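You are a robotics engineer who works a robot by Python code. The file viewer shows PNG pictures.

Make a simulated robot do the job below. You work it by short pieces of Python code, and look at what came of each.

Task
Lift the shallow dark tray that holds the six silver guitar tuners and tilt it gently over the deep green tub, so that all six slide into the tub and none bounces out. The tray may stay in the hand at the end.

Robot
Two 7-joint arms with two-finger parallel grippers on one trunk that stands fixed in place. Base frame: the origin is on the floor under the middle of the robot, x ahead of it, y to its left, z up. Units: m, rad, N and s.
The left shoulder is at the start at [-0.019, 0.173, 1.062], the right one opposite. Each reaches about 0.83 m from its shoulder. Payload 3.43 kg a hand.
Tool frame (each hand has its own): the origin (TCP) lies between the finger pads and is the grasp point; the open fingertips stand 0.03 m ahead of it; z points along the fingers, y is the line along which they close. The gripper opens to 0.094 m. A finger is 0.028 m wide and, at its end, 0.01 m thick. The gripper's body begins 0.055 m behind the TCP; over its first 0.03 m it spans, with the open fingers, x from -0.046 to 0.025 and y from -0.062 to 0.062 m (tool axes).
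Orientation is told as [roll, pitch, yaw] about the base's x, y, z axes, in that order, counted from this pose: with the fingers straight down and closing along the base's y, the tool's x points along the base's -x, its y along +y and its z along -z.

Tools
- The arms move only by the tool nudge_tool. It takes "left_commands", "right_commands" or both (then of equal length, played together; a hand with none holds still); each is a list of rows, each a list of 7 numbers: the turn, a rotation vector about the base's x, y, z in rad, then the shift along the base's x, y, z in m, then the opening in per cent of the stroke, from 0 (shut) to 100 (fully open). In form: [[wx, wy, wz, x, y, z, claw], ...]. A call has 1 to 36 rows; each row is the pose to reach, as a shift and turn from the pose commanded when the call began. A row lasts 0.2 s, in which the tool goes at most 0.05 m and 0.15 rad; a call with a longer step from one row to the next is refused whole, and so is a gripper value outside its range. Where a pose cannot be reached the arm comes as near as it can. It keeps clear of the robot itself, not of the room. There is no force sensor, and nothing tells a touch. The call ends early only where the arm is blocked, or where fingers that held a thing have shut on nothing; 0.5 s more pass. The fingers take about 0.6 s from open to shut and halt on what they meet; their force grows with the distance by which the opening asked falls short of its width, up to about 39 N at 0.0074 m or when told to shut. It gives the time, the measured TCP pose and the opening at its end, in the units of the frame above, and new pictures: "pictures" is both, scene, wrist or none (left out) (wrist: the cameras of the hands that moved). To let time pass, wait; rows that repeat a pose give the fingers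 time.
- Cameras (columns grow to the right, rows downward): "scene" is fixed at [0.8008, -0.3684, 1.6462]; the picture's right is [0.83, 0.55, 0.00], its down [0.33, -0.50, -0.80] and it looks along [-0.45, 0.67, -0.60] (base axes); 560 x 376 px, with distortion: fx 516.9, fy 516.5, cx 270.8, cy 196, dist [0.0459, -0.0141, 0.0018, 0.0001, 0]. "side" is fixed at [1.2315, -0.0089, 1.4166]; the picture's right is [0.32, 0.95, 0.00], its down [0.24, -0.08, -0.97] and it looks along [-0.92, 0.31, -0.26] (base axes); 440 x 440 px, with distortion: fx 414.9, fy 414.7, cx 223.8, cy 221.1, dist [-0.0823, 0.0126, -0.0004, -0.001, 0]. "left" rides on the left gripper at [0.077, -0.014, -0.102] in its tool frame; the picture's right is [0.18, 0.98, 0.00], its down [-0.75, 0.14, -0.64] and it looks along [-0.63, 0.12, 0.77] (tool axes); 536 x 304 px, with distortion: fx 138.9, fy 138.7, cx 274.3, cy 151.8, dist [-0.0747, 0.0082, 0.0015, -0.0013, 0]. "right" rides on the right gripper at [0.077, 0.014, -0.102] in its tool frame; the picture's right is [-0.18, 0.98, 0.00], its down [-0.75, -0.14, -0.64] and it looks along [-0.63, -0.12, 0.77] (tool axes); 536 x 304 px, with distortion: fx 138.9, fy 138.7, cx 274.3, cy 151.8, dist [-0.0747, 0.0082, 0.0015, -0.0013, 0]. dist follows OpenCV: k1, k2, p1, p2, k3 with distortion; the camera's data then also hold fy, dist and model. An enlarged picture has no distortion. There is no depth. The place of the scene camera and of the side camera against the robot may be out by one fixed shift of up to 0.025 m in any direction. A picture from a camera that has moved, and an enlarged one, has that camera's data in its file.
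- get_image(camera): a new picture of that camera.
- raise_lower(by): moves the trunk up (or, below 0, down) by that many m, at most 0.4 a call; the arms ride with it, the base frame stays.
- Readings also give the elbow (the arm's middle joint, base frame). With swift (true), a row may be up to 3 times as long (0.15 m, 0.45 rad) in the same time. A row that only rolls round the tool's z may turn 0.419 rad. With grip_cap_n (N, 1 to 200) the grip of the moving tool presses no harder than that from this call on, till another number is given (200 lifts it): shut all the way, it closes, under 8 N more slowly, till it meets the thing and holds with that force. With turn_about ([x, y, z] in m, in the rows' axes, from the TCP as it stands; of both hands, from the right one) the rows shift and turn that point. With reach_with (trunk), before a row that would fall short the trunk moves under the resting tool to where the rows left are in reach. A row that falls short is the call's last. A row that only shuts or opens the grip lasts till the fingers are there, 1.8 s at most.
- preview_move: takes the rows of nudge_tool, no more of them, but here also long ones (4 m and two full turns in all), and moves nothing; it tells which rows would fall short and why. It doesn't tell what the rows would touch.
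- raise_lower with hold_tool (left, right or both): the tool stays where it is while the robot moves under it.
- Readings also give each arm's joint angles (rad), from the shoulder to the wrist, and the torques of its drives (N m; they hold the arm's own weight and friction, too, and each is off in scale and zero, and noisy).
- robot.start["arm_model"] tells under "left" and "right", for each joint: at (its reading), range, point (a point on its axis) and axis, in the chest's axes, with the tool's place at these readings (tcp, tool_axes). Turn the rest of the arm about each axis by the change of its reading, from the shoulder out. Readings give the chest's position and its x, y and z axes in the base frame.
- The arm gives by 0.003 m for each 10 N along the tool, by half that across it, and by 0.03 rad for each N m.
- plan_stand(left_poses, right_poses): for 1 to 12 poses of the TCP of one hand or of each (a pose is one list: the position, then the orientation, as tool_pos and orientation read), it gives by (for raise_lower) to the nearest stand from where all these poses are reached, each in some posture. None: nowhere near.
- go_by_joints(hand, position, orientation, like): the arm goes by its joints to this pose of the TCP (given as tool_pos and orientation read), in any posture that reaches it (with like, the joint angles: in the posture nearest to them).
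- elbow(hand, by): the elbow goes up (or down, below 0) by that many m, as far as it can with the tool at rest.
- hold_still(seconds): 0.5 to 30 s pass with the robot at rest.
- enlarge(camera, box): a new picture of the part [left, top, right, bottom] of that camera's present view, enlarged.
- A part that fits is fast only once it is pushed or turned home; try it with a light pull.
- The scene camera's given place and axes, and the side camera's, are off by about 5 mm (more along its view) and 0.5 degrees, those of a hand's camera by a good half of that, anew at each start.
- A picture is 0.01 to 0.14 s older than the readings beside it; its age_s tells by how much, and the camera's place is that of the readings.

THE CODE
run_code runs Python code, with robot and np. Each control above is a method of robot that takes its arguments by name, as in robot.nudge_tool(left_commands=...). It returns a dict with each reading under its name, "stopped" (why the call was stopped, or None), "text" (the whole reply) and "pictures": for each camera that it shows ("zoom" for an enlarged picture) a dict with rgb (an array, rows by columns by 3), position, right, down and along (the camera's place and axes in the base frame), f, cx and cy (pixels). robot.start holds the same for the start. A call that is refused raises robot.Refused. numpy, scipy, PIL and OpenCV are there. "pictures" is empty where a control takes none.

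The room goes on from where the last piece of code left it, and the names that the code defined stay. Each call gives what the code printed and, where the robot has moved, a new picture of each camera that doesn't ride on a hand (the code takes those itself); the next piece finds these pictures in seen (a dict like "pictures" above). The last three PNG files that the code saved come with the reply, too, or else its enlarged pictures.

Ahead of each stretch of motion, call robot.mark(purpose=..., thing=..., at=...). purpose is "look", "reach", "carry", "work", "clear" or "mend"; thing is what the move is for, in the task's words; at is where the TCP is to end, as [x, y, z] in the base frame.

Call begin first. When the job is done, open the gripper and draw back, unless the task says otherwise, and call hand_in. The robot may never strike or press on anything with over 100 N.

Request:
begin()

```text
The code runs in /workdir/runs/start0.
time: 0.0
left_tool_pos: [0.2141, 0.2926, 1.312]
left_orientation: [0.001, 0.0, 0.001]
left_gripper_width: 0.0941
left_joint angles: [0.998, -0.405, 0.661, 1.374, -0.061, 1.902, -0.391]
left_joint torques: [-1.03, -6.38, 0.34, -4.75, 0.02, 0.01, -0.02]
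left_elbow: [-0.0338, 0.1866, 1.3855]
right_tool_pos: [0.2953, 0.0273, 1.3104]
right_orientation: [-0.002, 0.001, 0.0]
right_gripper_width: 0.0938
right_joint angles: [-1.154, 0.466, -0.492, 0.913, -0.106, 1.983, 0.642]
right_joint torques: [-3.37, -7.97, 0.63, -5.15, 0.1, -0.01, 0.02]
right_elbow: [0.0878, -0.128, 1.365]
trunk travel left (down, up): [-0.335, 0.0]
chest position: [-0.0487, 0.0003, 1.0632]
chest axes: [[0.9978, 0.0, -0.0669], [0.0, 1.0, 0.0], [0.0669, 0.0, 0.9978]]
at 0 s; pictures: scene, side
```

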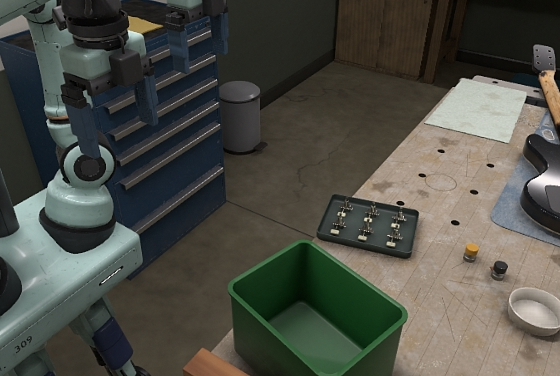

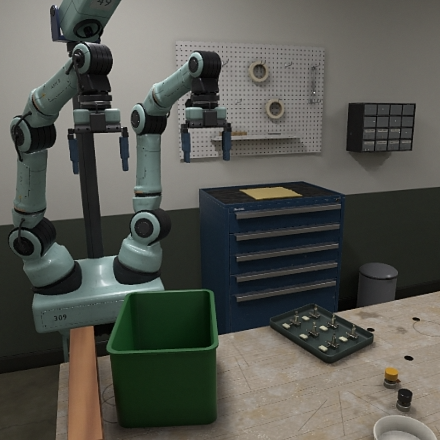

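```python
from PIL import Image
import json
s=robot.start
print(s.keys())
for k,v in s['pictures'].items():
    print(k,{a:b for a,b in v.items() if a!='rgb'})
print(s['arm_model'])
z1=robot.enlarge(camera='scene',box=[305,175,435,270])
z2=robot.enlarge(camera='side',box=[260,285,385,375])
for z in (z1,z2):
    p=z['pictures']['zoom']; print(p['rgb'].shape,{a:b for a,b in p.items() if a!='rgb'})
```

```text
dict_keys(['stopped', 'text', 'time', 'left_tool_pos', 'left_orientation', 'left_gripper_width', 'left_joint angles', 'left_joint torques', 'left_elbow', 'right_tool_pos', 'right_orientation', 'right_gripper_width', 'right_joint angles', 'right_joint torques', 'right_elbow', 'trunk travel left (down, up)', 'chest position', 'chest axes', 'pictures', 'arm_model'])
scene {'position': array([ 0.8008, -0.3684,  1.6462]), 'right': array([0.8319, 0.5549, 0.    ]), 'down': array([ 0.3315, -0.497 , -0.8019]), 'along': array([-0.445 ,  0.6671, -0.5974]), 'f': 516.9, 'cx': 270.8, 'cy': 196.0, 'fy': 516.5, 'dist': array([ 0.0459, -0.0141,  0.0018,  0.0001,  0.    ]), 'model': 'radial', 'age_s': 0.117}
right {'position': array([0.2209, 0.0406, 1.4143]), 'right': array([1.851e-01, 9.827e-01, 3.000e-04]), 'down': array([ 0.7542, -0.1422,  0.641 ]), 'along': array([ 0.63  , -0.1184, -0.7676]), 'f': 138.9, 'cx': 274.3, 'cy': 151.8, 'fy': 138.7, 'dist': array([-0.0747,  0.0082,  0.0015, -0.0013,  0.    ]), 'model': 'radial', 'age_s': 0.122}
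left {'position': array([0.1376, 0.2788, 1.4136]), 'right': array([-0.1822,  0.9833, -0.0025]), 'down': array([0.7523, 0.1409, 0.6435]), 'along': array([ 0.6331,  0.1154, -0.7654]), 'f': 138.9, 'cx': 274.3, 'cy': 151.8, 'fy': 138.7, 'dist': array([-0.0747,  0.0082,  0.0015, -0.0013,  0.    ]), 'model': 'radial', 'age_s': 0.117}
side {'position': array([ 1.2315, -0.0089,  1.4166]), 'right': array([0.3206, 0.9472, 0.    ]), 'down': array([ 0.2443, -0.0827, -0.9662]), 'along': array([-0.9151,  0.3098, -0.258 ]), 'f': 414.9, 'cx': 223.8, 'cy': 221.1, 'fy': 414.7, 'dist': array([-0.0823,  0.0126, -0.0004, -0.001 ,  0.    ]), 'model': 'radial', 'age_s': 0.11}
{'left': {'at': [0.99815, -0.40457, 0.662, 1.37357, -0.06196, 1.90258, -0.39113], 'range': [[-2.25147, 2.25147], [-1.46608, 2.05949], [-2.56563, 2.56563], [0.03491, 2.56563], [-2.86234, 2.86234], [-2.00713, 2.00713], [-3.00197, 3.00197]], 'point': [[0.03, 0.1192, -0.1485], [0.03, 0.1734, 0.0], [0.0094, 0.1739, 0.0945], [-0.0065, 0.1879, 0.322], [0.0607, 0.2197, 0.3912], [0.2328, 0.2925, 0.469], [0.2375, 0.2926, 0.3992]], 'axis': [[0.0, 0.3429, 0.9394], [-0.8405, 0.509, -0.1858], [0.2133, -0.0044, -0.977], [-0.3567, 0.9306, -0.0821], [-0.8501, -0.3598, -0.3845], [-0.38, 0.9247, -0.0251], [-0.0678, -0.0008, 0.9977]], 'slides': [False, False, False, False, False, False, False], 'tcp': [0.2466, 0.2927, 0.2645], 'tool_axes': [[-0.9977, 0.0004, -0.0678], [0.0004, 1.0, 0.0008], [0.0678, 0.0008, -0.9977]]}, 'right': {'at': [-1.15331, 0.46565, -0.49236, 0.91281, -0.10699, 1.98269, 0.64158], 'range': [[-2.25147, 2.25147], [-1.46608, 2.05949], [-2.56563, 2.56563], [0.03491, 2.56563], [-2.86234, 2.86234], [-2.00713, 2.00713], [-3.00197, 3.00197]], 'point': [[0.03, -0.1192, -0.1485], [0.03, -0.1734, 0.0], [0.0476, -0.1658, 0.0948], [0.1154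, -0.1255, 0.3092], [0.1714, -0.0848, 0.3836], [0.3142, 0.0262, 0.4744], [0.3189, 0.0262, 0.4045]], 'axis': [[0.0, 0.3429, -0.9394], [-0.9141, 0.3809, 0.139], [0.182, 0.0791, 0.9801], [-0.6343, 0.7711, 0.0556], [0.7058, 0.5483, 0.4486], [-0.597, 0.8012, -0.04], [0.0669, 0.0001, -0.9978]], 'slides': [False, False, False, False, False, False, False], 'tcp': [0.3279, 0.0262, 0.2698], 'tool_axes': [[-0.9978, 0.0001, -0.0669], [0.0001, 1.0, 0.0001], [0.0669, 0.0001, -0.9978]]}}
(375, 560, 3) {'position': array([ 0.8008, -0.3684,  1.6462]), 'right': array([0.8319, 0.5549, 0.    ]), 'down': array([ 0.3315, -0.497 , -0.8019]), 'along': array([-0.445 ,  0.6671, -0.5974]), 'f': 2042.6, 'cx': -110.6, 'cy': 83.1, 'age_s': 0.117}
(440, 440, 3) {'position': array([ 1.2315, -0.0089,  1.4166]), 'right': array([0.3206, 0.9472, 0.    ]), 'down': array([ 0.2443, -0.0827, -0.9662]), 'along': array([-0.9151,  0.3098, -0.258 ]), 'f': 1413.7, 'cx': -123.7, 'cy': -158.4, 'age_s': 0.11}
at 0 s; pictures: 002_zoom.png, 003_zoom.png
```

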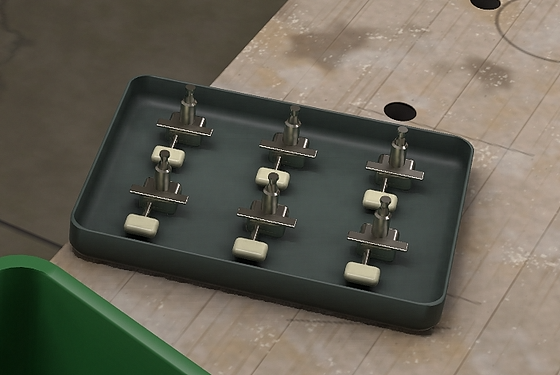

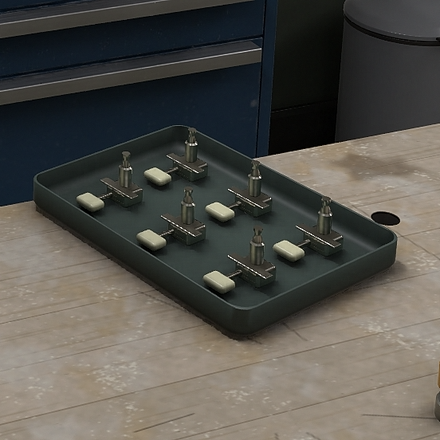

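```python
import cv2
Z1=z1['pictures']['zoom'];Z2=z2['pictures']['zoom']
def ray(p,u,v):
    if 'dist' in p:
        K=np.array([[p['f'],0,p['cx']],[0,p.get('fy',p['f']),p['cy']],[0,0,1.]])
        x,y=cv2.undistortPointsIter(np.array([[[u,v]]],float),K,np.array(p['dist']),None,None,(3,100,1e-9))[0,0]
    else: x=(u-p['cx'])/p['f'];y=(v-p['cy'])/p['f']
    d=x*np.array(p['right'])+y*np.array(p['down'])+np.array(p['along'])
    return np.array(p['position']),d/np.linalg.norm(d)
def tri(*obs):
    A=np.zeros((3,3));b=np.zeros(3);rs=[ray(*o) for o in obs]
    for o,d in rs:
        M=np.eye(3)-np.outer(d,d);A+=M;b+=M@o
    X=np.linalg.solve(A,b)
    return X,[round(float(np.linalg.norm(np.cross(X-o,d))),4) for o,d in rs]
def onz(p,u,v,z):
    o,d=ray(p,u,v);return o+d*(z-o[2])/d[2]
def proj(p,X):
    X=np.atleast_2d(X)-np.array(p['position'])
    c=np.stack([X@np.array(p['right']),X@np.array(p['down']),X@np.array(p['along'])],1)
    K=np.array([[p['f'],0,p['cx']],[0,p.get('fy',p['f']),p['cy']],[0,0,1.]])
    return cv2.projectPoints(c,np.zeros(3),np.zeros(3),K,np.array(p.get('dist',np.zeros(5))))[0][:,0]
def save(p,name,s=2):
    im=Image.fromarray(p['rgb']);im.resize((im.width*s,im.height*s),Image.LANCZOS).save(name)
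np.set_printoptions(precision=4,suppress=True)
print('tuner tops')
for a,b in [((165,155),(126,155)),((190,89),(192,131)),((273,178),(188,190)),((295,108),(256,162)),((385,201),(258,228)),((403,130),(326,200))]:
    print(tri((Z1,*a),(Z2,*b)))
z3=robot.enlarge(camera='scene',box=[215,226,425,376]);Z3=z3['pictures']['zoom']
z4=robot.enlarge(camera='side',box=[80,275,245,440]);Z4=z4['pictures']['zoom']
save(Z3,'a.png');save(Z4,'b.png')
L=robot.get_image(camera='left')['pictures']['left'];Rr=robot.get_image(camera='right')['pictures']['right']
Image.fromarray(np.vstack([L['rgb'],Rr['rgb']])).resize((1072,1216),Image.LANCZOS).save('c.png')
```

```text
tuner tops
(array([0.4432, 0.4393, 0.9518]), [0.0024, 0.0024])
(array([0.4273, 0.5007, 0.9523]), [0.0028, 0.0028])
(array([0.5007, 0.454 , 0.9521]), [0.0026, 0.0026])
(array([0.4851, 0.5157, 0.9539]), [0.003, 0.003])
(array([0.5583, 0.4692, 0.9527]), [0.003, 0.003])
(array([0.5431, 0.5304, 0.9535]), [0.0026, 0.0026])
at 0 s; pictures: a.png, b.png, c.png
```

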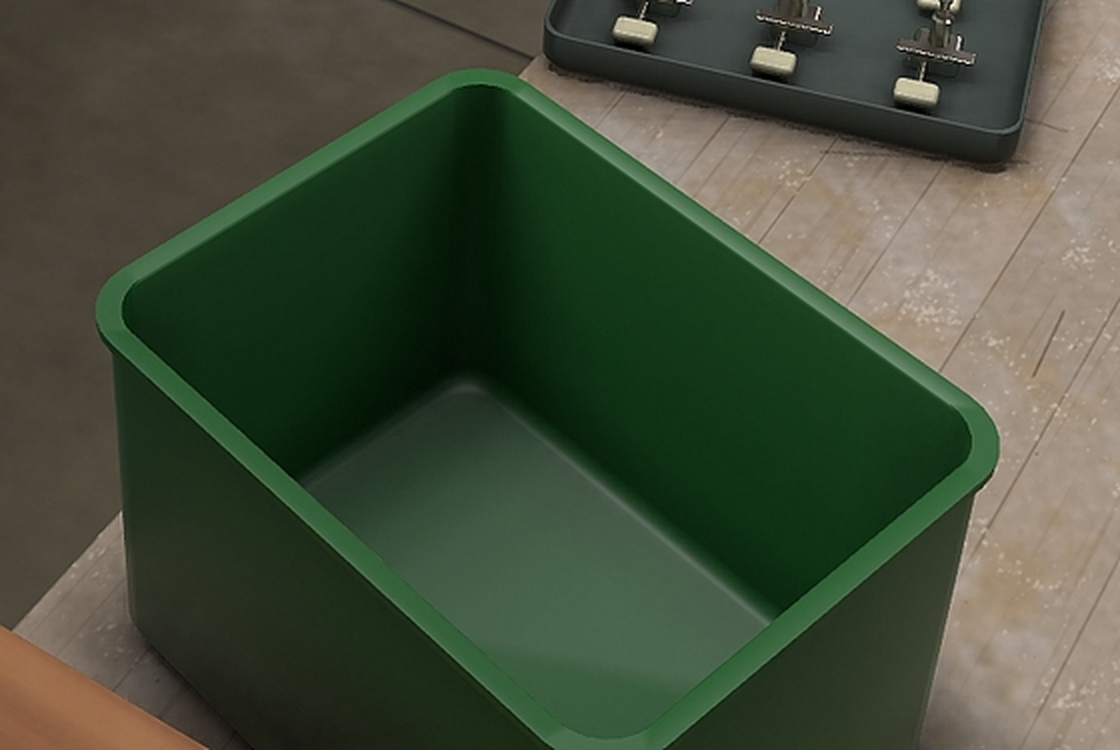

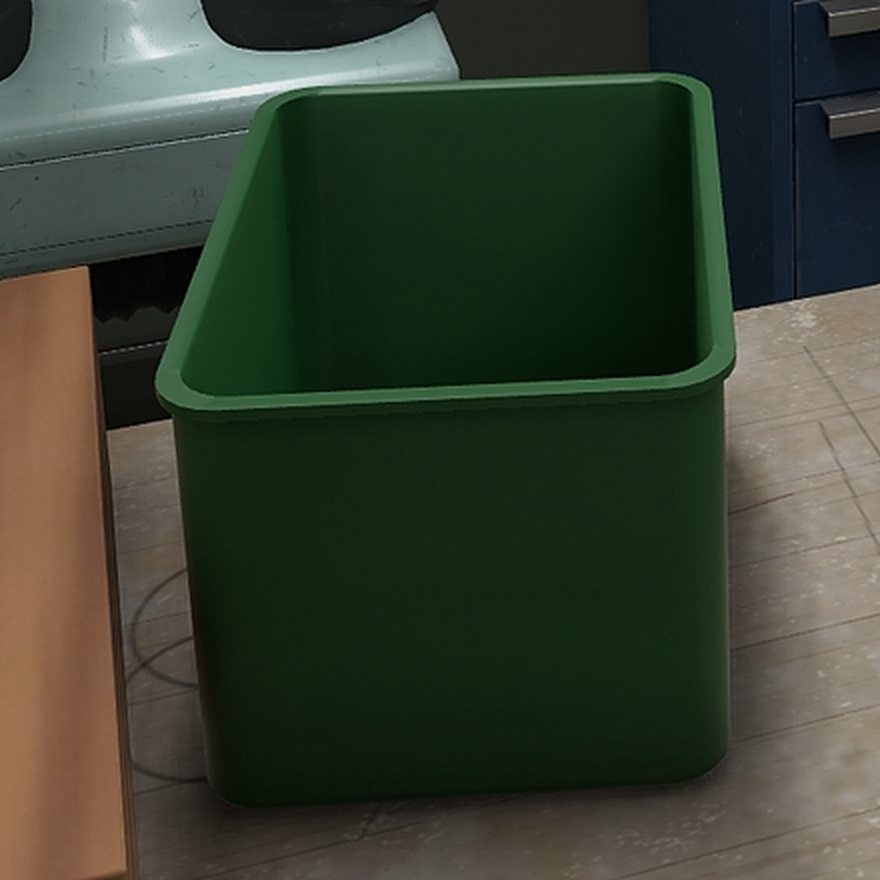

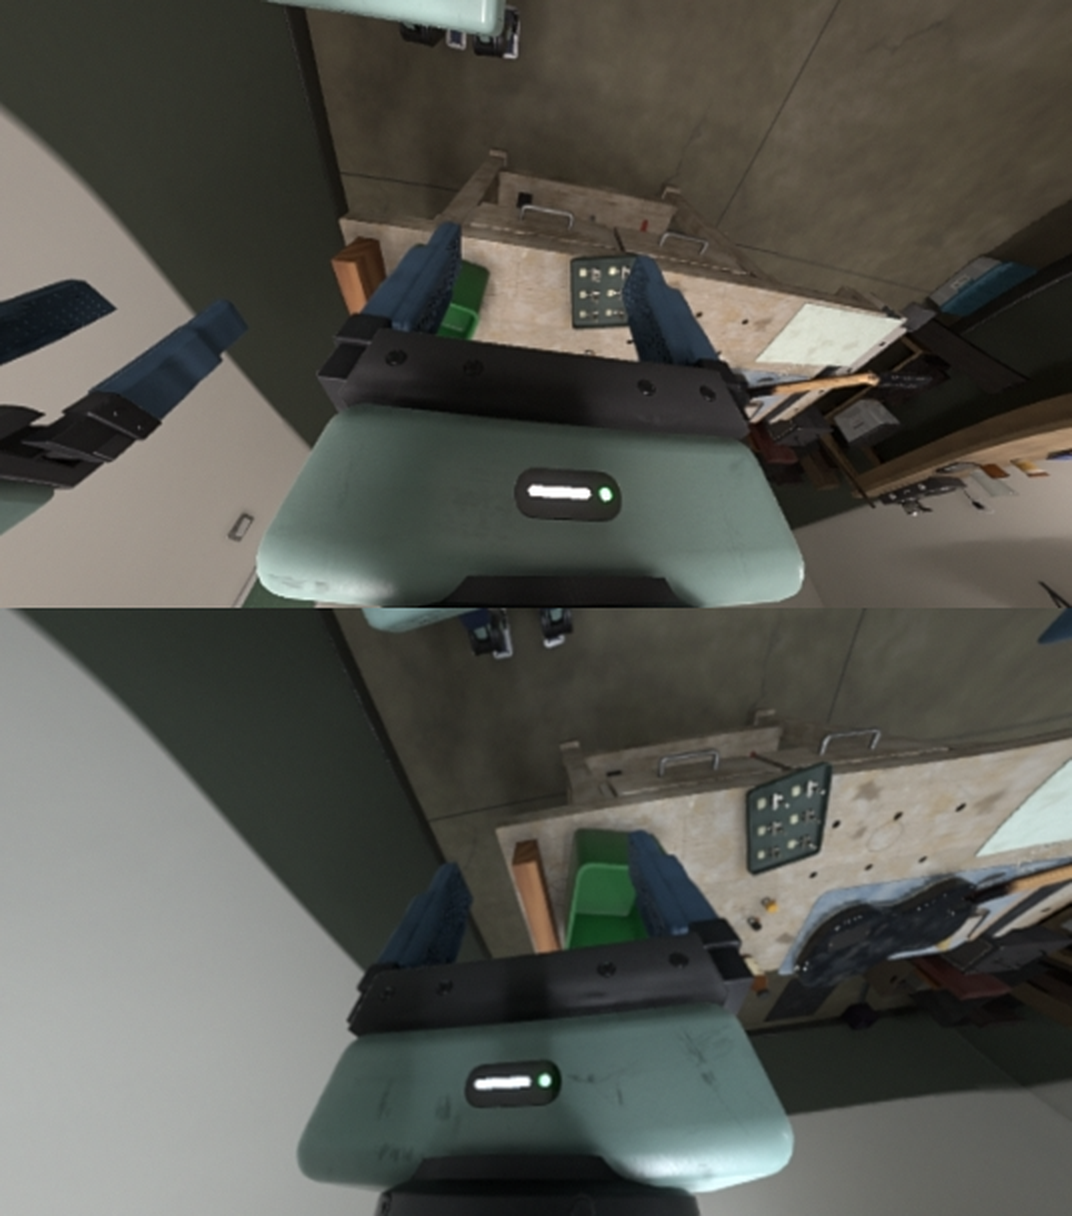

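```python
Z5=robot.enlarge(camera='left',box=[262,116,348,176])['pictures']['zoom']
Z6=robot.enlarge(camera='right',box=[350,70,440,140])['pictures']['zoom']
save(Z5,'a.png');save(Z6,'b.png')
Z7=robot.enlarge(camera='side',box=[55,85,245,185])['pictures']['zoom'];save(Z7,'c.png')
for Z in (Z5,Z6,Z7): print(Z['rgb'].shape,Z['f'])
```

```text
(306, 536, 3) 688.3
(306, 536, 3) 510.4
(440, 440, 3) 942.3
at 0 s; pictures: a.png, b.png, c.png
```

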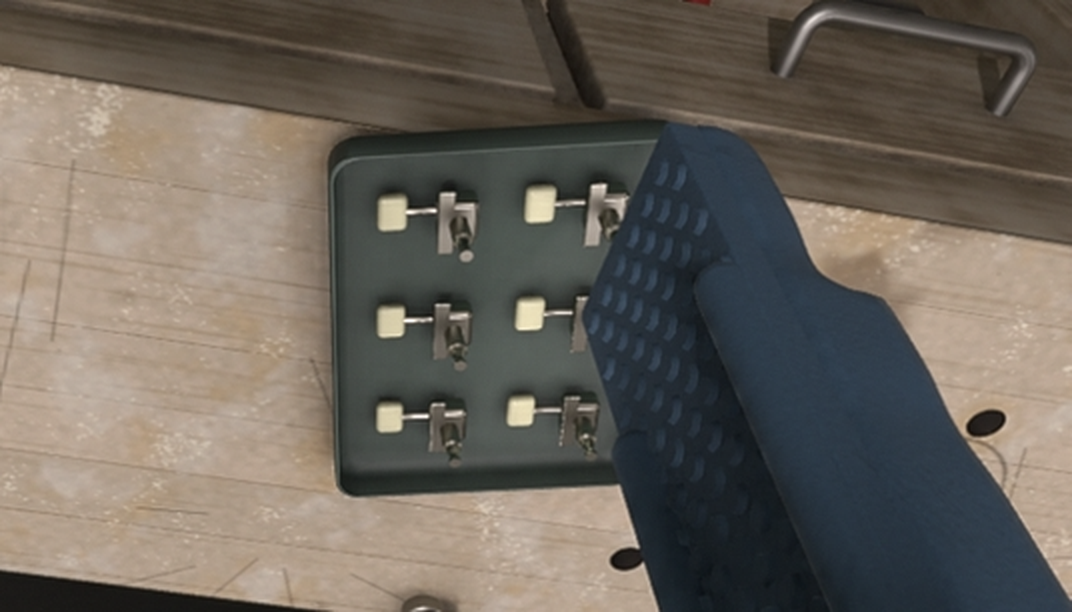

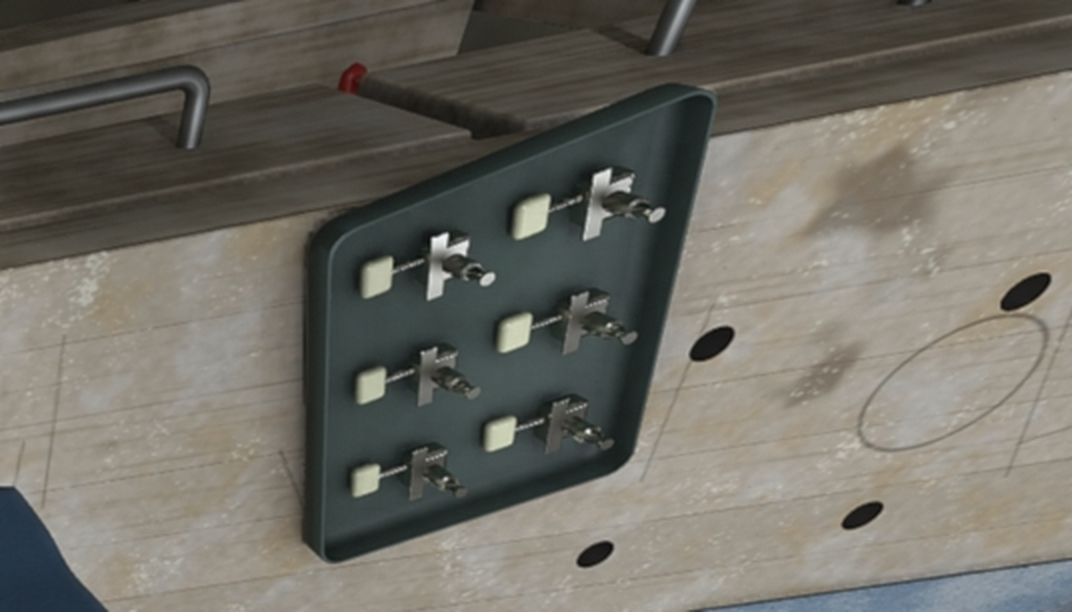

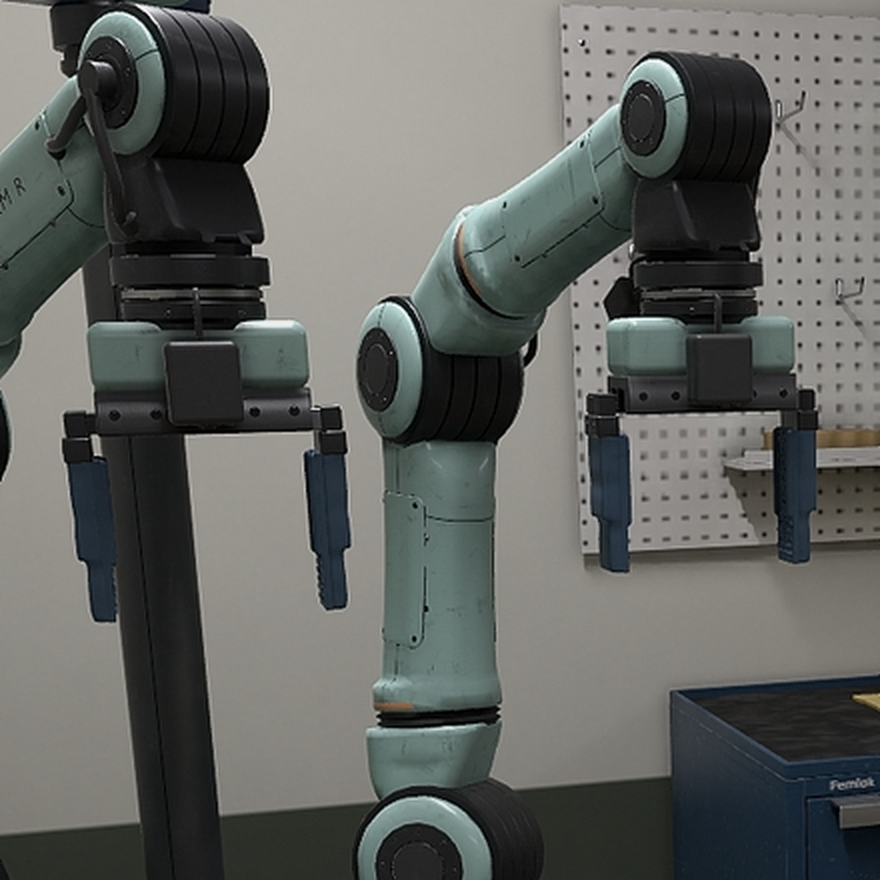

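```python
h=lambda u,v:((u+.5)/2-.5,(v+.5)/2-.5)
T1=[(165,155),(190,89),(273,178),(295,108),(385,201),(403,130)]
T2=[(126,155),(192,131),(188,190),(256,162),(258,228),(326,200)]
T5=[h(466,255),None,h(460,364),None,h(455,461),h(591,453)]
T6=[h(488,279),h(657,214),h(474,393),h(629,338),h(461,492),h(606,444)]
for i in range(6):
    if T5[i]: print(tri((Z5,*T5[i]),(Z6,*T6[i])))
for tcp in (s['left_tool_pos'],s['right_tool_pos']):
    for sg in (-1,1):
        X=np.array(tcp)+[0,sg*.052,-.03]
        print(X,proj(Z7,X)*2+.5,proj(s['pictures']['scene'],X))
Z8=robot.enlarge(camera='scene',box=[40,0,250,170])['pictures']['zoom']
from PIL import ImageDraw
def over(p,name,pts=(),lines=(),sc=2):
    im=Image.fromarray(p['rgb']);im=im.resize((im.width*sc,im.height*sc),Image.LANCZOS);d=ImageDraw.Draw(im)
    for X in pts:
        u,v=(proj(p,X)[0]+.5)*sc-.5;d.ellipse([u-2,v-2,u+2,v+2],outline='red')
    for Ls in lines:
        q=(proj(p,np.array(Ls))+.5)*sc-.5;d.line([tuple(a) for a in q],fill='red')
    im.save(name)
tips=[]
for tcp in (s['left_tool_pos'],s['right_tool_pos']):
    for sg in (-1,1):
        tips.append([np.array(tcp)+[a,sg*b,-.03] for a,b in [(-.014,.047),(.014,.047),(.014,.057),(-.014,.057),(-.014,.047)]])
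over(Z8,'a.png',lines=tips);over(Z7,'b.png',lines=tips)
```

```text
(array([0.4535, 0.4423, 0.929 ]), [0.003, 0.003])
(array([0.512 , 0.4573, 0.9294]), [0.0032, 0.0032])
(array([0.571 , 0.4726, 0.9291]), [0.0037, 0.0037])
(array([0.5555, 0.5364, 0.9278]), [0.0033, 0.0033])
[0.2141 0.2406 1.282 ] [[620.753  586.7092]] [[182.8557  76.0211]]
[0.2141 0.3446 1.282 ] [[798.2726 579.1674]] [[220.6042  56.7152]]
[ 0.2953 -0.0247  1.2804] [[113.5566 634.5234]] [[ 93.3486 161.3462]]
[0.2953 0.0793 1.2804] [[338.9986 624.0249]] [[150.6189 128.5555]]
at 0 s; pictures: a.png, b.png
```

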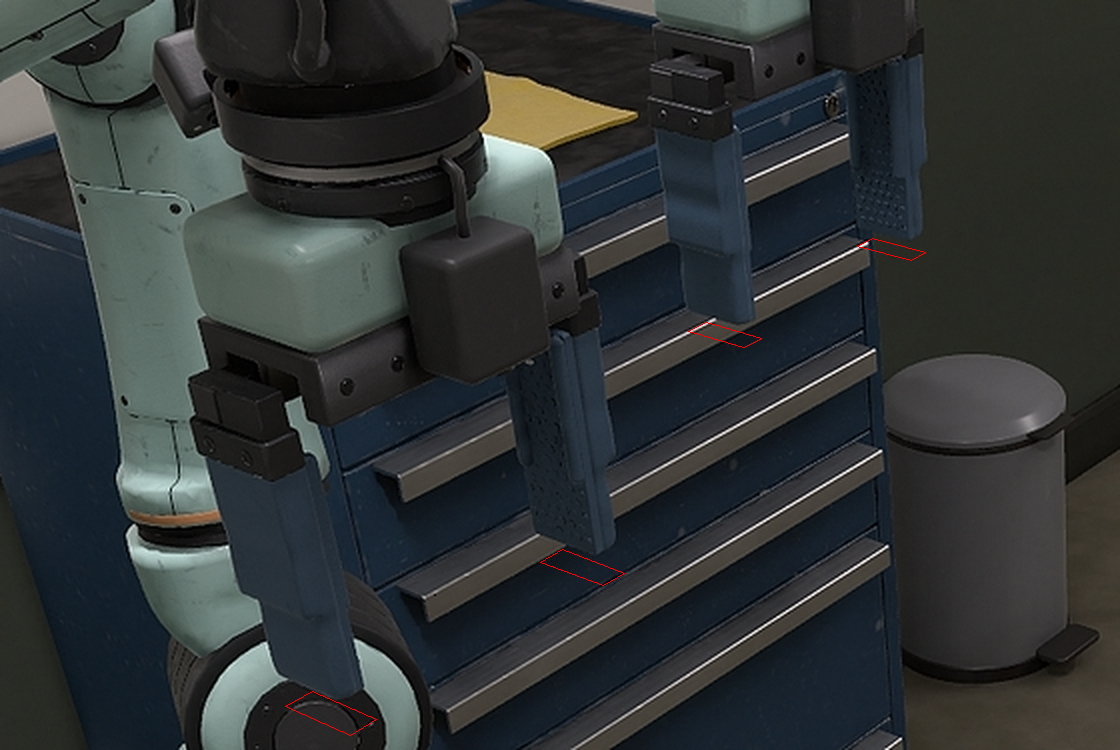

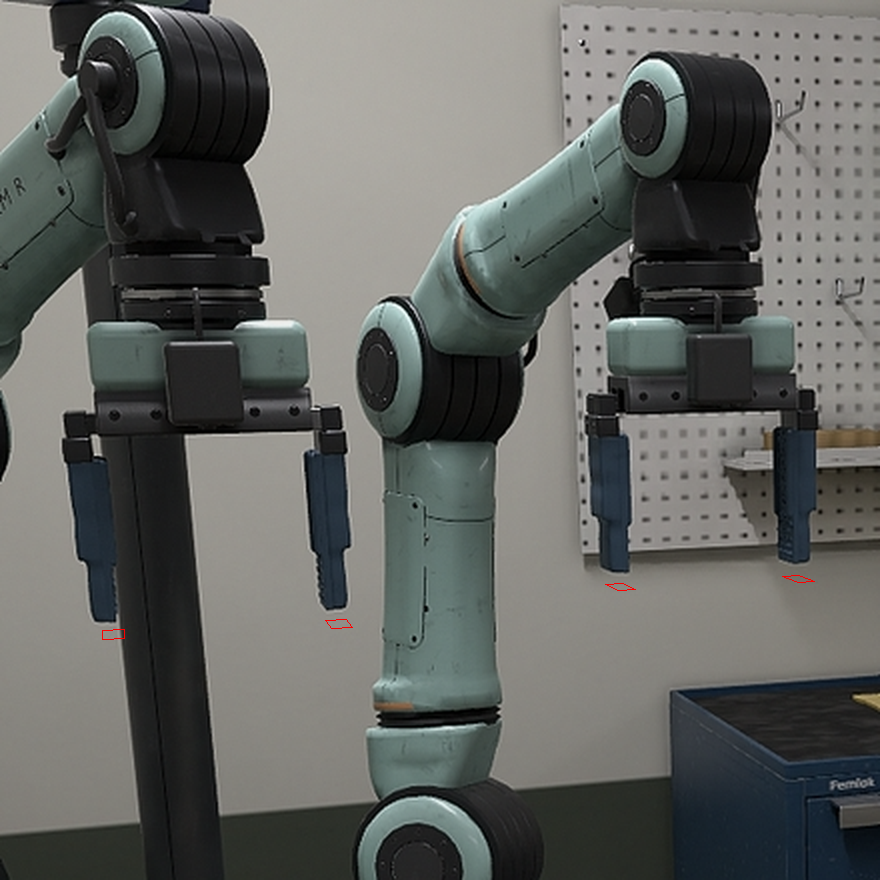

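```python
from scipy.optimize import least_squares
from scipy.spatial.transform import Rotation as Rot
R0=np.diag([-1.,1,-1])
def Rof(o): return Rot.from_euler('xyz',o).as_matrix()@R0
def oof(R): return Rot.from_matrix(R@R0.T).as_euler('xyz')
camof={}
for Z,c in ((Z1,0),(Z3,0),(Z8,0),(Z2,1),(Z4,1),(Z7,1),(Z5,2),(Z6,3)): Z['cam']=c
def adj(p,x):
    c=p['cam'];q=dict(p);B=np.stack([p['right'],p['down'],p['along']],1)
    e=x[3+6*c:9+6*c]
    q['position']=np.array(p['position'])+B@e[:3]+(x[:3] if c<2 else 0)
    B2=B@Rot.from_rotvec(e[3:]).as_matrix()
    q['right'],q['down'],q['along']=B2.T
    return q
known=[]
tipX=[np.array(t)+[0,sg*.052,-.03] for t in (s['left_tool_pos'],s['right_tool_pos']) for sg in (-1,1)]
for X,a,b in zip(tipX,[(722,314),(890,229),(319,681),(573,539)],[(615,569),(794,560),(105,618),(333,605)]):
    known+= [(Z8,X,h(*a)),(Z7,X,h(*b))]
free=[]
for i in range(6):
    o=[(Z1,T1[i]),(Z2,T2[i]),(Z6,T6[i])]
    if T5[i]: o.append((Z5,T5[i]))
    free.append(o)
free.append([(Z1,(400,111)),(Z2,(385.5,218)),(Z6,h(712,344))])  # bench hole
def bundle():
    X0=np.array([tri(*[(p,*uv) for p,uv in o])[0] for o in free])
    sig=np.r_[[.014]*3,([.003,.003,.005]+[.006]*3)*2,([.002,.002,.003]+[.004]*3)*2]
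    def res(x):
        r=list(x[:27]/sig)
        for p,X,uv in known: r+=list((proj(adj(p,x),X)[0]-uv)/1.2)
        for j,o in enumerate(free):
            for p,uv in o: r+=list((proj(adj(p,x),x[27+3*j:30+3*j])[0]-uv)/p.get('sig',.8))
        return np.array(r)
    so=least_squares(res,np.r_[np.zeros(27),X0.ravel()],x_scale=.01)
    cov=np.linalg.inv(so.jac.T@so.jac)
    print('cost',so.cost);print(so.x[:3]);print(so.x[3:27].reshape(4,6));print(so.x[27:].reshape(-1,3));print(np.sqrt(np.diag(cov))[27:30])
    return so.x
xs=bundle()
```

```text
cost 9.877750431045108
[ 0.0015  0.0007 -0.0114]
[[ 0.0008  0.0008 -0.0009  0.0032 -0.0009 -0.003 ]
 [-0.0001 -0.0002  0.0027  0.0007 -0.0001  0.0095]
 [-0.0002 -0.001  -0.0009  0.0019  0.      0.0004]
 [ 0.0006  0.0005 -0.0036 -0.0012  0.0071  0.0024]]
[[0.4449 0.4381 0.9431]
 [0.4284 0.4999 0.943 ]
 [0.5021 0.4528 0.9432]
 [0.4863 0.5143 0.9444]
 [0.5596 0.4677 0.9436]
 [0.5439 0.5295 0.9436]
 [0.5204 0.5976 0.9044]]
[0.0016 0.0018 0.0019]
at 0 s; pictures: none, as the robot has not moved
```

```python
def rrect(cx,cy,yaw,a,b,r,z,n=8):
    P=[]
    for k,(sx,sy) in enumerate([(1,1),(-1,1),(-1,-1),(1,-1)]):
        for t in np.linspace(0,np.pi/2,n)+k*np.pi/2:
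            P.append([sx*(a-r)+r*np.cos(t),sy*(b-r)+r*np.sin(t)])
    P.append(P[0]);P=np.array(P);c,s_=np.cos(yaw),np.sin(yaw)
    return np.c_[cx+c*P[:,0]-s_*P[:,1],cy+s_*P[:,0]+c*P[:,1],np.full(len(P),z)]
def sd(P,cx,cy,yaw,a,b,r):
    c,s_=np.cos(yaw),np.sin(yaw);d=P[:2]-[cx,cy];q=np.abs([c*d[0]+s_*d[1],-s_*d[0]+c*d[1]])-[a-r,b-r]
    return np.linalg.norm(np.maximum(q,0))+min(max(q),0)-r
def fit(obs,x0):
    so=least_squares(lambda x:[sd(onz(p,*uv,x[6]),*x[:6]) for p,uv in obs],x0);print(so.x,np.std(so.fun));return so.x
A1,A2,A3,A4,A5,A6=[adj(Z,xs) for Z in (Z1,Z2,Z3,Z4,Z5,Z6)]
obs=[(A1,uv) for uv in [(140,76),(250,95),(350,116),(460,137),(474,148),(460,225),(444,298),(430,306),(250,266),(80,229),(71,218),(100,150),(131,82)]]
obs+=[(A2,uv) for uv in [(34,178),(110,147),(180,125),(290,179),(397,238),(320,277),(243,310),(140,250)]]
obs+=[(A6,h(*uv)) for uv in [(326,260),(325,550),(335,561),(620,468),(634,450),(717,105),(700,90),(520,160)]]
obs+=[(A5,h(*uv)) for uv in [(332,180),(338,480),(355,496),(600,485),(350,158),(600,141)]]
tray=fit(obs,[.49,.47,.25,.1,.07,.012,.925])
obs=[(A3,h(*uv)) for uv in [(96,310),(115,272),(280,172),(480,68),(520,78),(750,237),(975,394),(999,440),(980,478),(820,615),(300,522),(105,335)]]
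obs+=[(A4,h(*uv)) for uv in [(157,385),(205,243),(255,112),(310,86),(500,79),(660,73),(712,95),(725,230),(736,350),(680,390),(440,402),(205,412)]]
tub=fit(obs,[.55,.15,-.2,.12,.08,.02,1.05])
for p,uv in [(A1,(211,86)),(A1,(288,0)),(A1,(55,258)),(A2,(0,206)),(A2,(260,160)),(A2,(439,124)),(A6,h(0,269)),(A6,h(1071,70)),(A5,h(0,65)),(A5,h(1071,243)),(A3,h(20,620))]:
    print(onz(p,*uv,.9045))
tb=tray.copy();tb[6]=.9045
over(A1,'a.png',lines=[rrect(*tray),rrect(*tb)]);over(A2,'b.png',lines=[rrect(*tray),rrect(*tb)])
ub=tub.copy();ub[6]=.9045;ub[3:5]-=.005
over(A4,'c.png',lines=[rrect(*tub),rrect(*ub)])
```

```text
[0.4973 0.4716 0.2557 0.0988 0.074  0.0113 0.925 ] 0.0008111083186556163
[ 0.5638  0.109  -0.259   0.1138  0.0888  0.0228  1.0507] 0.0008745803629853097
[0.4167 0.5575 0.9045]
[0.4158 0.6676 0.9045]
[0.4172 0.3703 0.9045]
[0.4168 0.3564 0.9045]
[0.4201 0.5646 0.9045]
[0.4165 0.7287 0.9045]
[0.4143 0.2346 0.9045]
[0.4143 0.6861 0.9045]
[0.4142 0.2369 0.9045]
[0.4144 0.7156 0.9045]
[0.4159 0.0348 0.9045]
at 0 s; pictures: a.png, b.png, c.png
```

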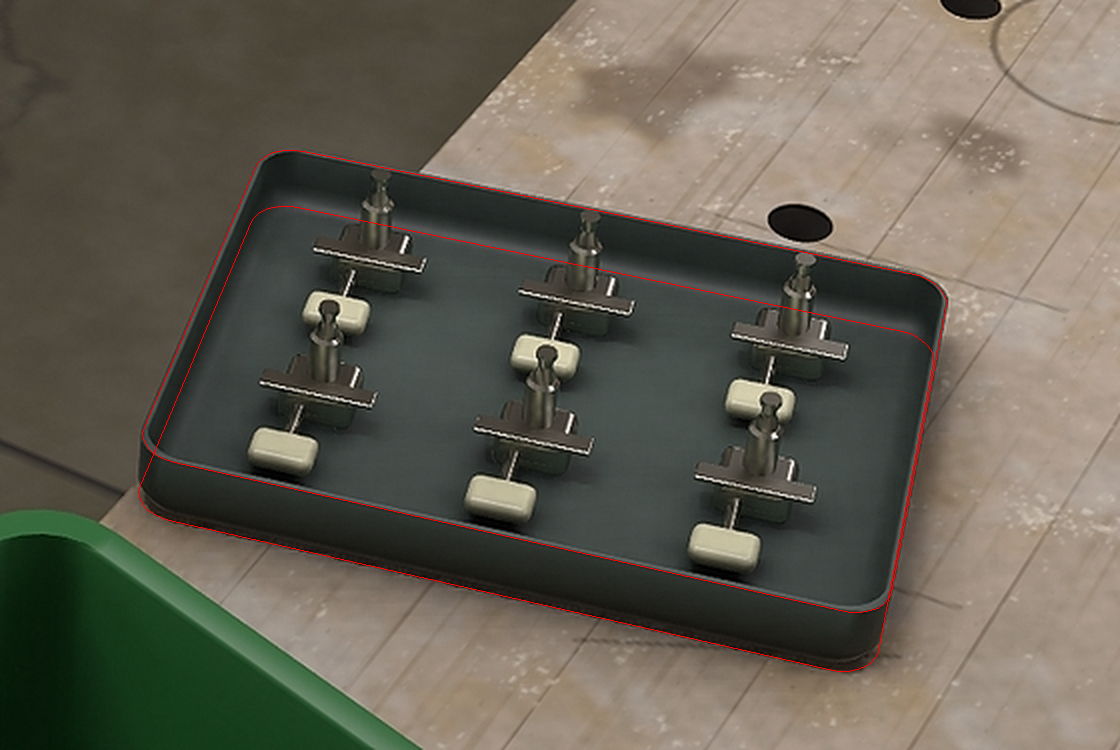

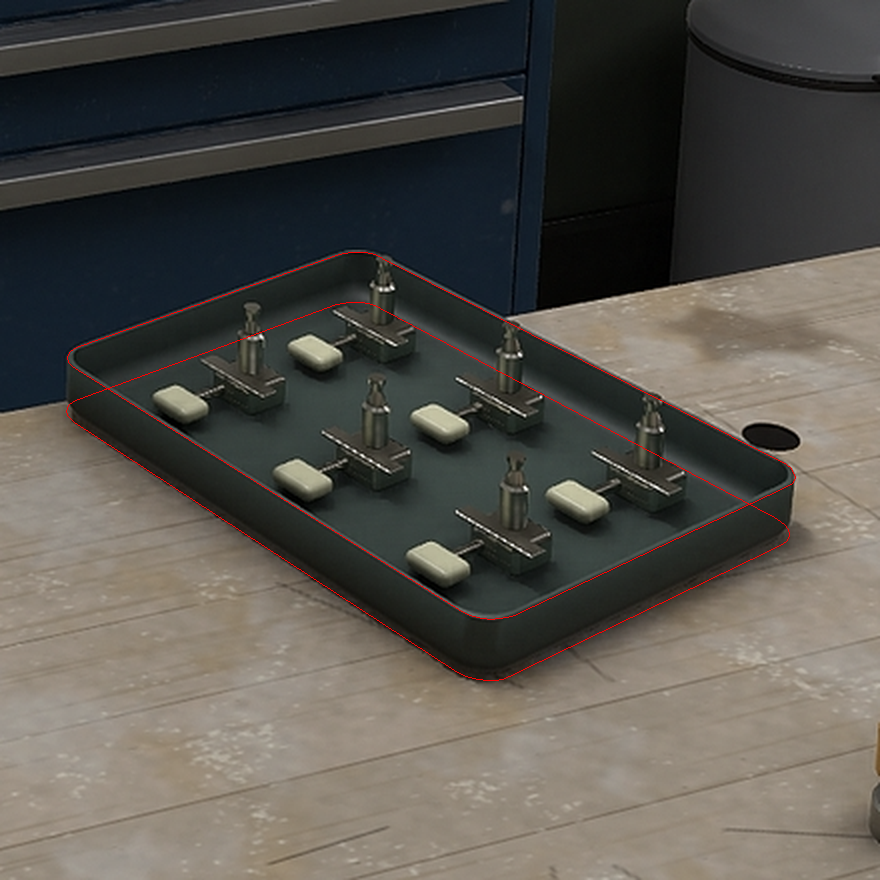

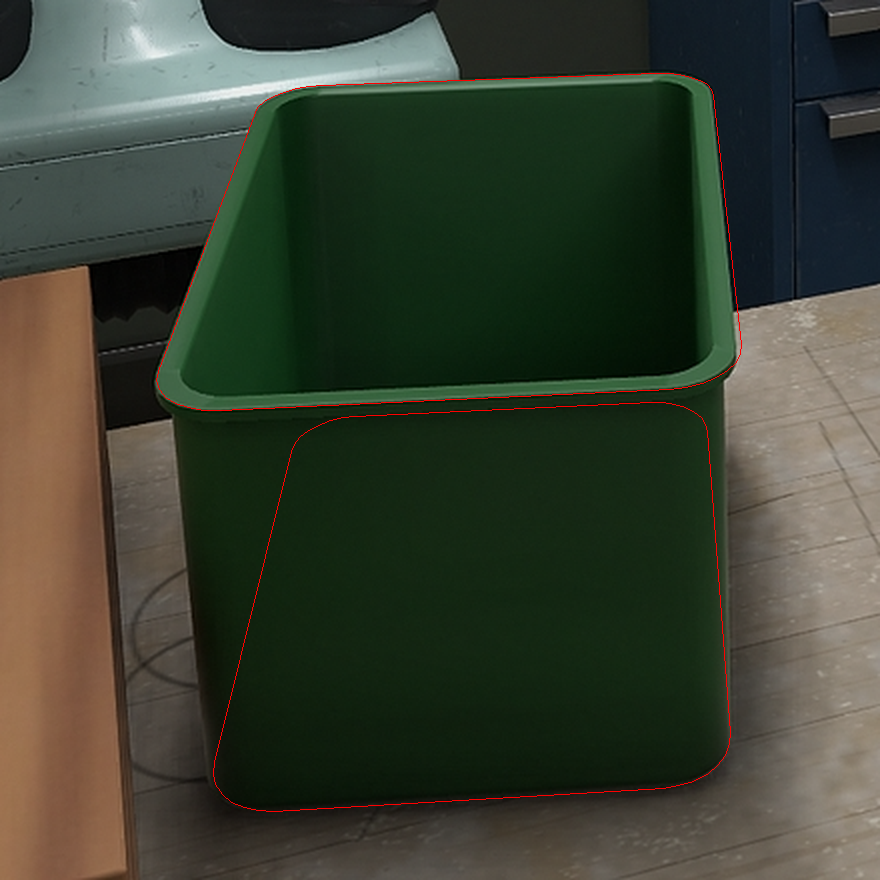

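```python
def Rz(a): return Rot.from_rotvec([0,0,a]).as_matrix()
def Ry(a): return Rot.from_rotvec([0,a,0]).as_matrix()
def trayloc(X): return Rz(tray[2]).T@(np.array(X)-[tray[0],tray[1],tray[6]])
for X in xs[27:45].reshape(-1,3): print(trayloc(X))
S0=dict(s['pictures']['scene'],cam=0);S1=dict(s['pictures']['side'],cam=1);Rr['cam']=3;L['cam']=2
print('wood',tri((adj(S0,xs),202,348),(adj(S1,xs),94,326),(adj(Rr,xs),*h(537,848-608))))
Za=robot.enlarge(camera='scene',box=[318,182,398,236])['pictures']['zoom'];Za['cam']=0
Zb=robot.enlarge(camera='side',box=[295,290,365,360])['pictures']['zoom'];Zb['cam']=1
save(Za,'a.png');save(Zb,'b.png')
g_loc=np.array([-.028,.073,.017])
G=np.array([tray[0],tray[1],tray[6]])+Rz(tray[2])@g_loc;RG=Rz(tray[2])@R0
print(G)
yp=tub[2]+np.pi/2
def pour(th,u,z):
    Rt=Rz(yp)@Ry(np.radians(th));lip=np.array([tub[0],tub[1],z])+Rz(yp)@[u,0,0]
    return lip+Rt@(g_loc-[tray[3],0,0]),Rt@R0
def row(p,R,p0,R0_,c): return [*Rot.from_matrix(R@R0_.T).as_rotvec(),*(np.array(p)-p0),c]
p0=np.array(s['left_tool_pos']);Ra=Rof(s['left_orientation'])
poses=[(G+[0,0,.06],RG),(G,RG),(G+[0,-.03,.1],RG),(np.array([.43,.35,1.13]),Rz(.6)@R0)]+[pour(*a) for a in [(0,-.02,1.1),(20,-.02,1.07),(40,-.02,1.05),(60,-.02,1.025),(90,-.025,1.015),(105,-.03,1.03),(120,-.03,1.05),(135,-.03,1.08)]]
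for p,R in poses: print(p,oof(R))
rows=[row(p,R,p0,Ra,20) for p,R in poses]
print(robot.preview_move(left_commands=rows)['text'])
print(robot.preview_move(left_commands=rows,right_commands=[[0,0,0,-.06,-.28,0,100]]*len(rows))['text'])
```

```text
[-0.0592 -0.0191  0.018 ]
[-0.0595  0.0448  0.0179]
[-0.0001 -0.0194  0.0182]
[0.0002 0.0441 0.0194]
[ 0.0593 -0.0195  0.0186]
[0.0597 0.0443 0.0186]
wood (array([ 0.4365, -0.0162,  0.9832]), [0.0061, 0.0047, 0.004])
[0.4518 0.5351 0.942 ]
[0.4518 0.5351 1.002 ] [0.     0.     0.2557]
[0.4518 0.5351 0.942 ] [0.     0.     0.2557]
[0.4518 0.5051 1.042 ] [0.     0.     0.2557]
[0.43 0.35 1.13] [0.  0.  0.6]
[ 0.4557 -0.0143  1.117 ] [0.     0.     1.3118]
[ 0.4591 -0.0013  1.1294] [0.     0.3491 1.3118]
[0.4661 0.025  1.1446] [0.     0.6981 1.3118]
[0.4757 0.0613 1.1434] [-0.      1.0472  1.3118]
solution.py:74: UserWarning: Gimbal lock detected. Setting third angle to zero since it is not possible to uniquely determine all angles.
[0.4912 0.1199 1.1418] [-1.3118  1.5708  0.    ]
[0.4982 0.1463 1.1481] [-3.1416  1.309  -1.8298]
[0.5056 0.1742 1.1514] [ 3.1416  1.0472 -1.8298]
[0.5116 0.197  1.1577] [ 3.1416  0.7854 -1.8298]
every row is in reach
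every row is in reach
at 0 s; pictures: scene, side, a.png, b.png
```

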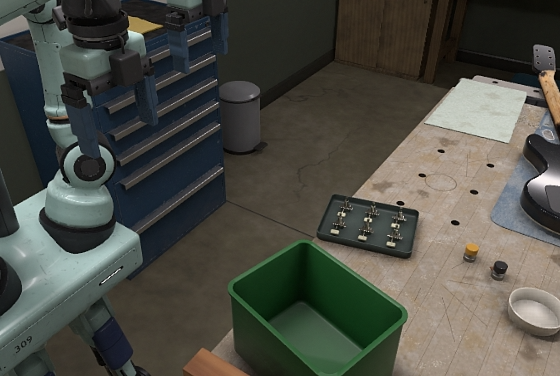

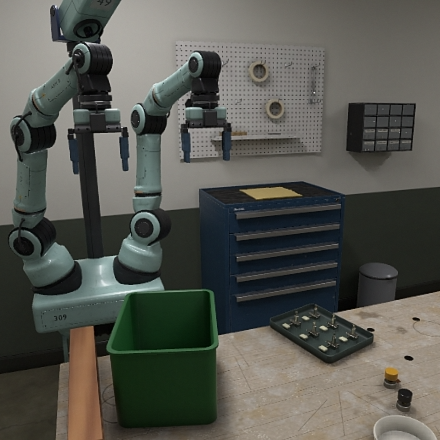

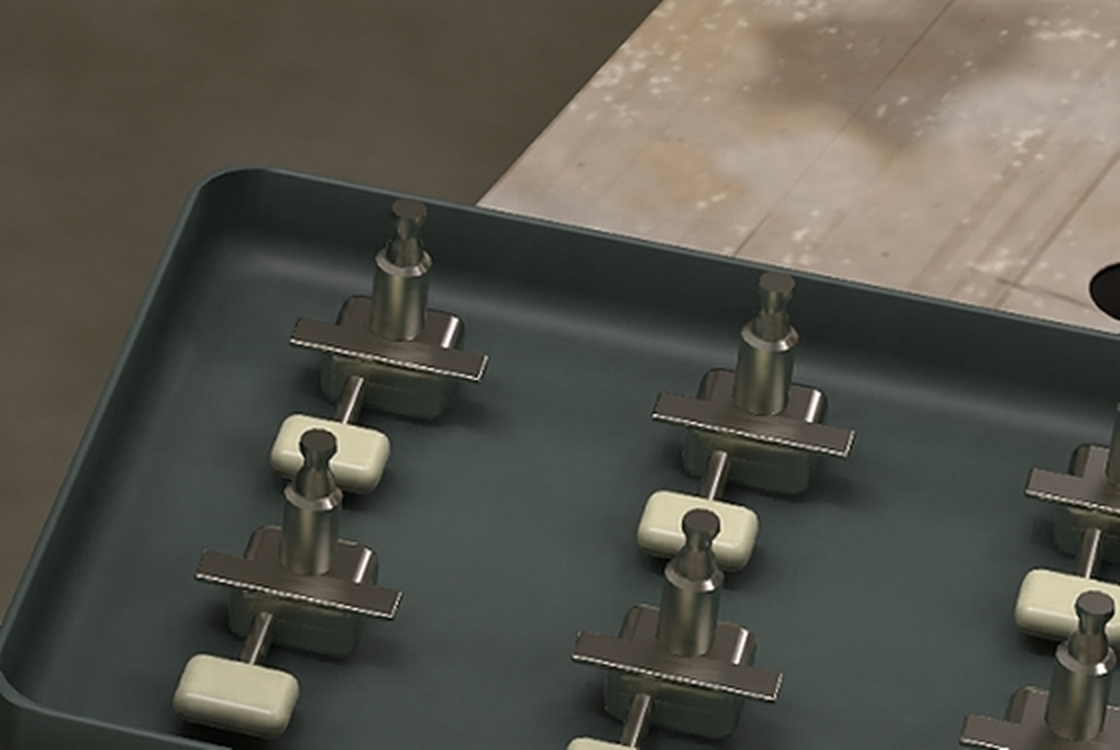

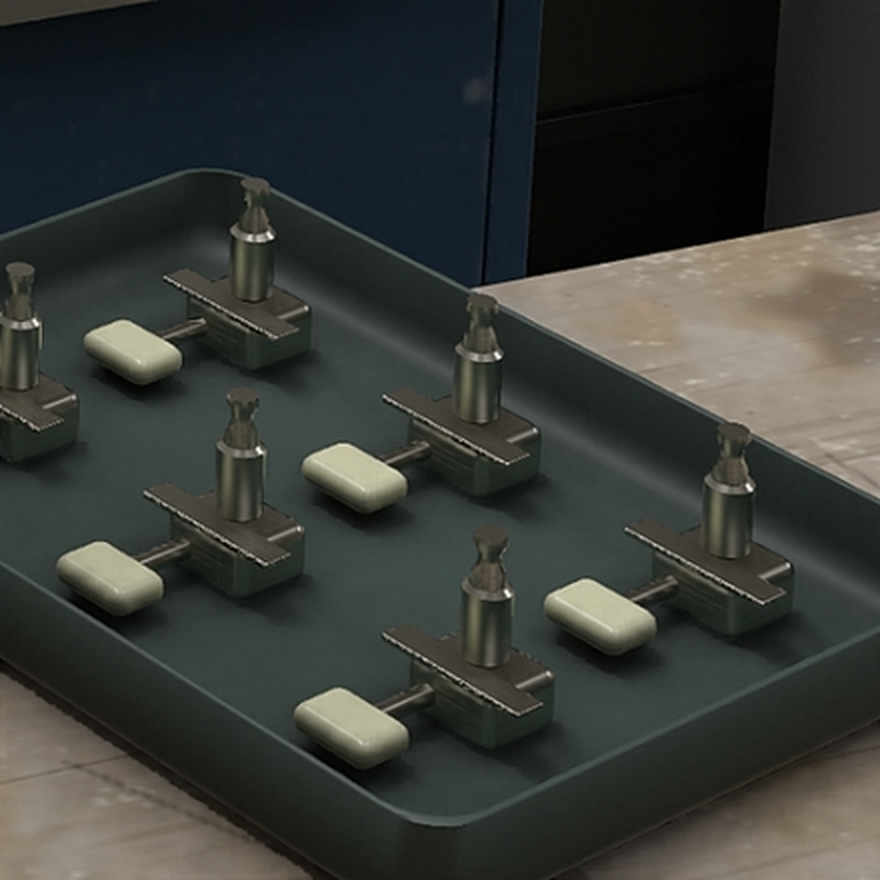

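```python
AM=s['arm_model']
def fk(hand,q,st):
    m=AM[hand];R=np.eye(3);t=np.zeros(3);pts=[]
    for i in range(7):
        p=np.array(m['point'][i]);a=np.array(m['axis'][i]);pts.append(R@p+t)
        Ri=Rot.from_rotvec(a/np.linalg.norm(a)*(q[i]-m['at'][i])).as_matrix()
        t=R@(p-Ri@p)+t;R=R@Ri
    C=np.array(st['chest axes']).T;c=np.array(st['chest position'])
    return C@(R@m['tcp']+t)+c,C@R@np.array(m['tool_axes']).T,np.array(pts)@C.T+c
print(fk('left',s['left_joint angles'],s))
def ik(p,R,q0,st):
    rg=np.array(AM['left']['range'])
    def f(q):
        P,RR,_=fk('left',q,st);return np.r_[(P-p)*100,Rot.from_matrix(RR@R.T).as_rotvec()*30,(q-q0)*.1]
    so=least_squares(f,np.clip(q0,rg[:,0]+1e-3,rg[:,1]-1e-3),bounds=rg.T);return so.x,np.linalg.norm(so.fun[:6])
q=np.array(s['left_joint angles'])
Pr,_,ptr=fk('right',s['right_joint angles'],s)
def poly(P): return np.vstack([np.linspace(a,b,15) for a,b in zip(P[:-1],P[1:])])
rp=np.vstack([poly(np.vstack([ptr[1:],Pr])),poly(np.array([Pr+[0,.055,.1],Pr+[0,.055,-.03]]))])
for p,R in poses:
    q,e=ik(p,R,q,s);P,_,pts=fk('left',q,s);lp=poly(np.vstack([pts[1:],P]))
    print(q,round(e,3),pts[3],np.linalg.norm(lp[:,None]-rp[None],axis=2).min().round(3))
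```

```text
(array([0.215 , 0.293 , 1.3106]), array([[-1.    , -0.0002,  0.0017],
       [-0.0003,  1.    ,  0.0002],
       [-0.0017,  0.0002, -1.    ]]), array([[-0.0287,  0.1195,  0.913 ],
       [-0.0188,  0.1737,  1.0612],
       [-0.033 ,  0.1742,  1.1569],
       [-0.0337,  0.1881,  1.3849],
       [ 0.0379,  0.22  ,  1.4495],
       [ 0.2148,  0.2929,  1.5156],
       [ 0.2149,  0.293 ,  1.4456]]))
[ 0.6583  0.7825  0.3353  0.6389 -0.5192  1.5241 -0.2319] 0.002 [0.1961 0.3797 1.1901] 0.316
[ 0.7042  0.8057  0.3305  0.7914 -0.5212  1.3556 -0.1966] 0.0 [0.1921 0.3894 1.1805] 0.325
[ 0.6143  0.6843  0.3445  0.7267 -0.5156  1.5561 -0.1656] 0.0 [0.187  0.3673 1.2206] 0.304
[ 0.3959  0.3484  0.3742  1.1824 -0.4708  1.545   0.5317] 0.001 [0.1335 0.3137 1.3111] 0.258
[-0.4092  0.7077  0.2666  1.0432 -0.494   1.5709  1.9677] 0.001 [0.2096 0.154  1.2907] 0.022
[-0.1979  0.6517  0.3806  1.0646 -0.2274  1.4913  1.8354] 0.0 [0.2118 0.2017 1.2877] 0.079
[0.0357 0.6523 0.498  1.052  0.0497 1.4884 1.6763] 0.0 [0.2169 0.2466 1.2719] 0.143
[0.2644 0.7272 0.6097 1.0383 0.3    1.5298 1.521 ] 0.0 [0.2269 0.2892 1.2388] 0.207
[0.4845 0.9482 0.7641 0.9283 0.5937 1.6855 1.4271] 0.0 [0.2452 0.3318 1.164 ] 0.242
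[0.5408 1.0605 0.84   0.8743 0.7354 1.7506 1.4441] 0.0 [0.251  0.341  1.1278] 0.25
[0.5814 1.1705 0.9179 0.8376 0.8757 1.7945 1.4755] 0.0 [0.2546 0.3454 1.0929] 0.263
[0.6174 1.2538 1.0012 0.8671 1.0209 1.7921 1.4904] 0.0 [0.2542 0.3489 1.0665] 0.273
at 0 s; pictures: none, as the robot has not moved
```

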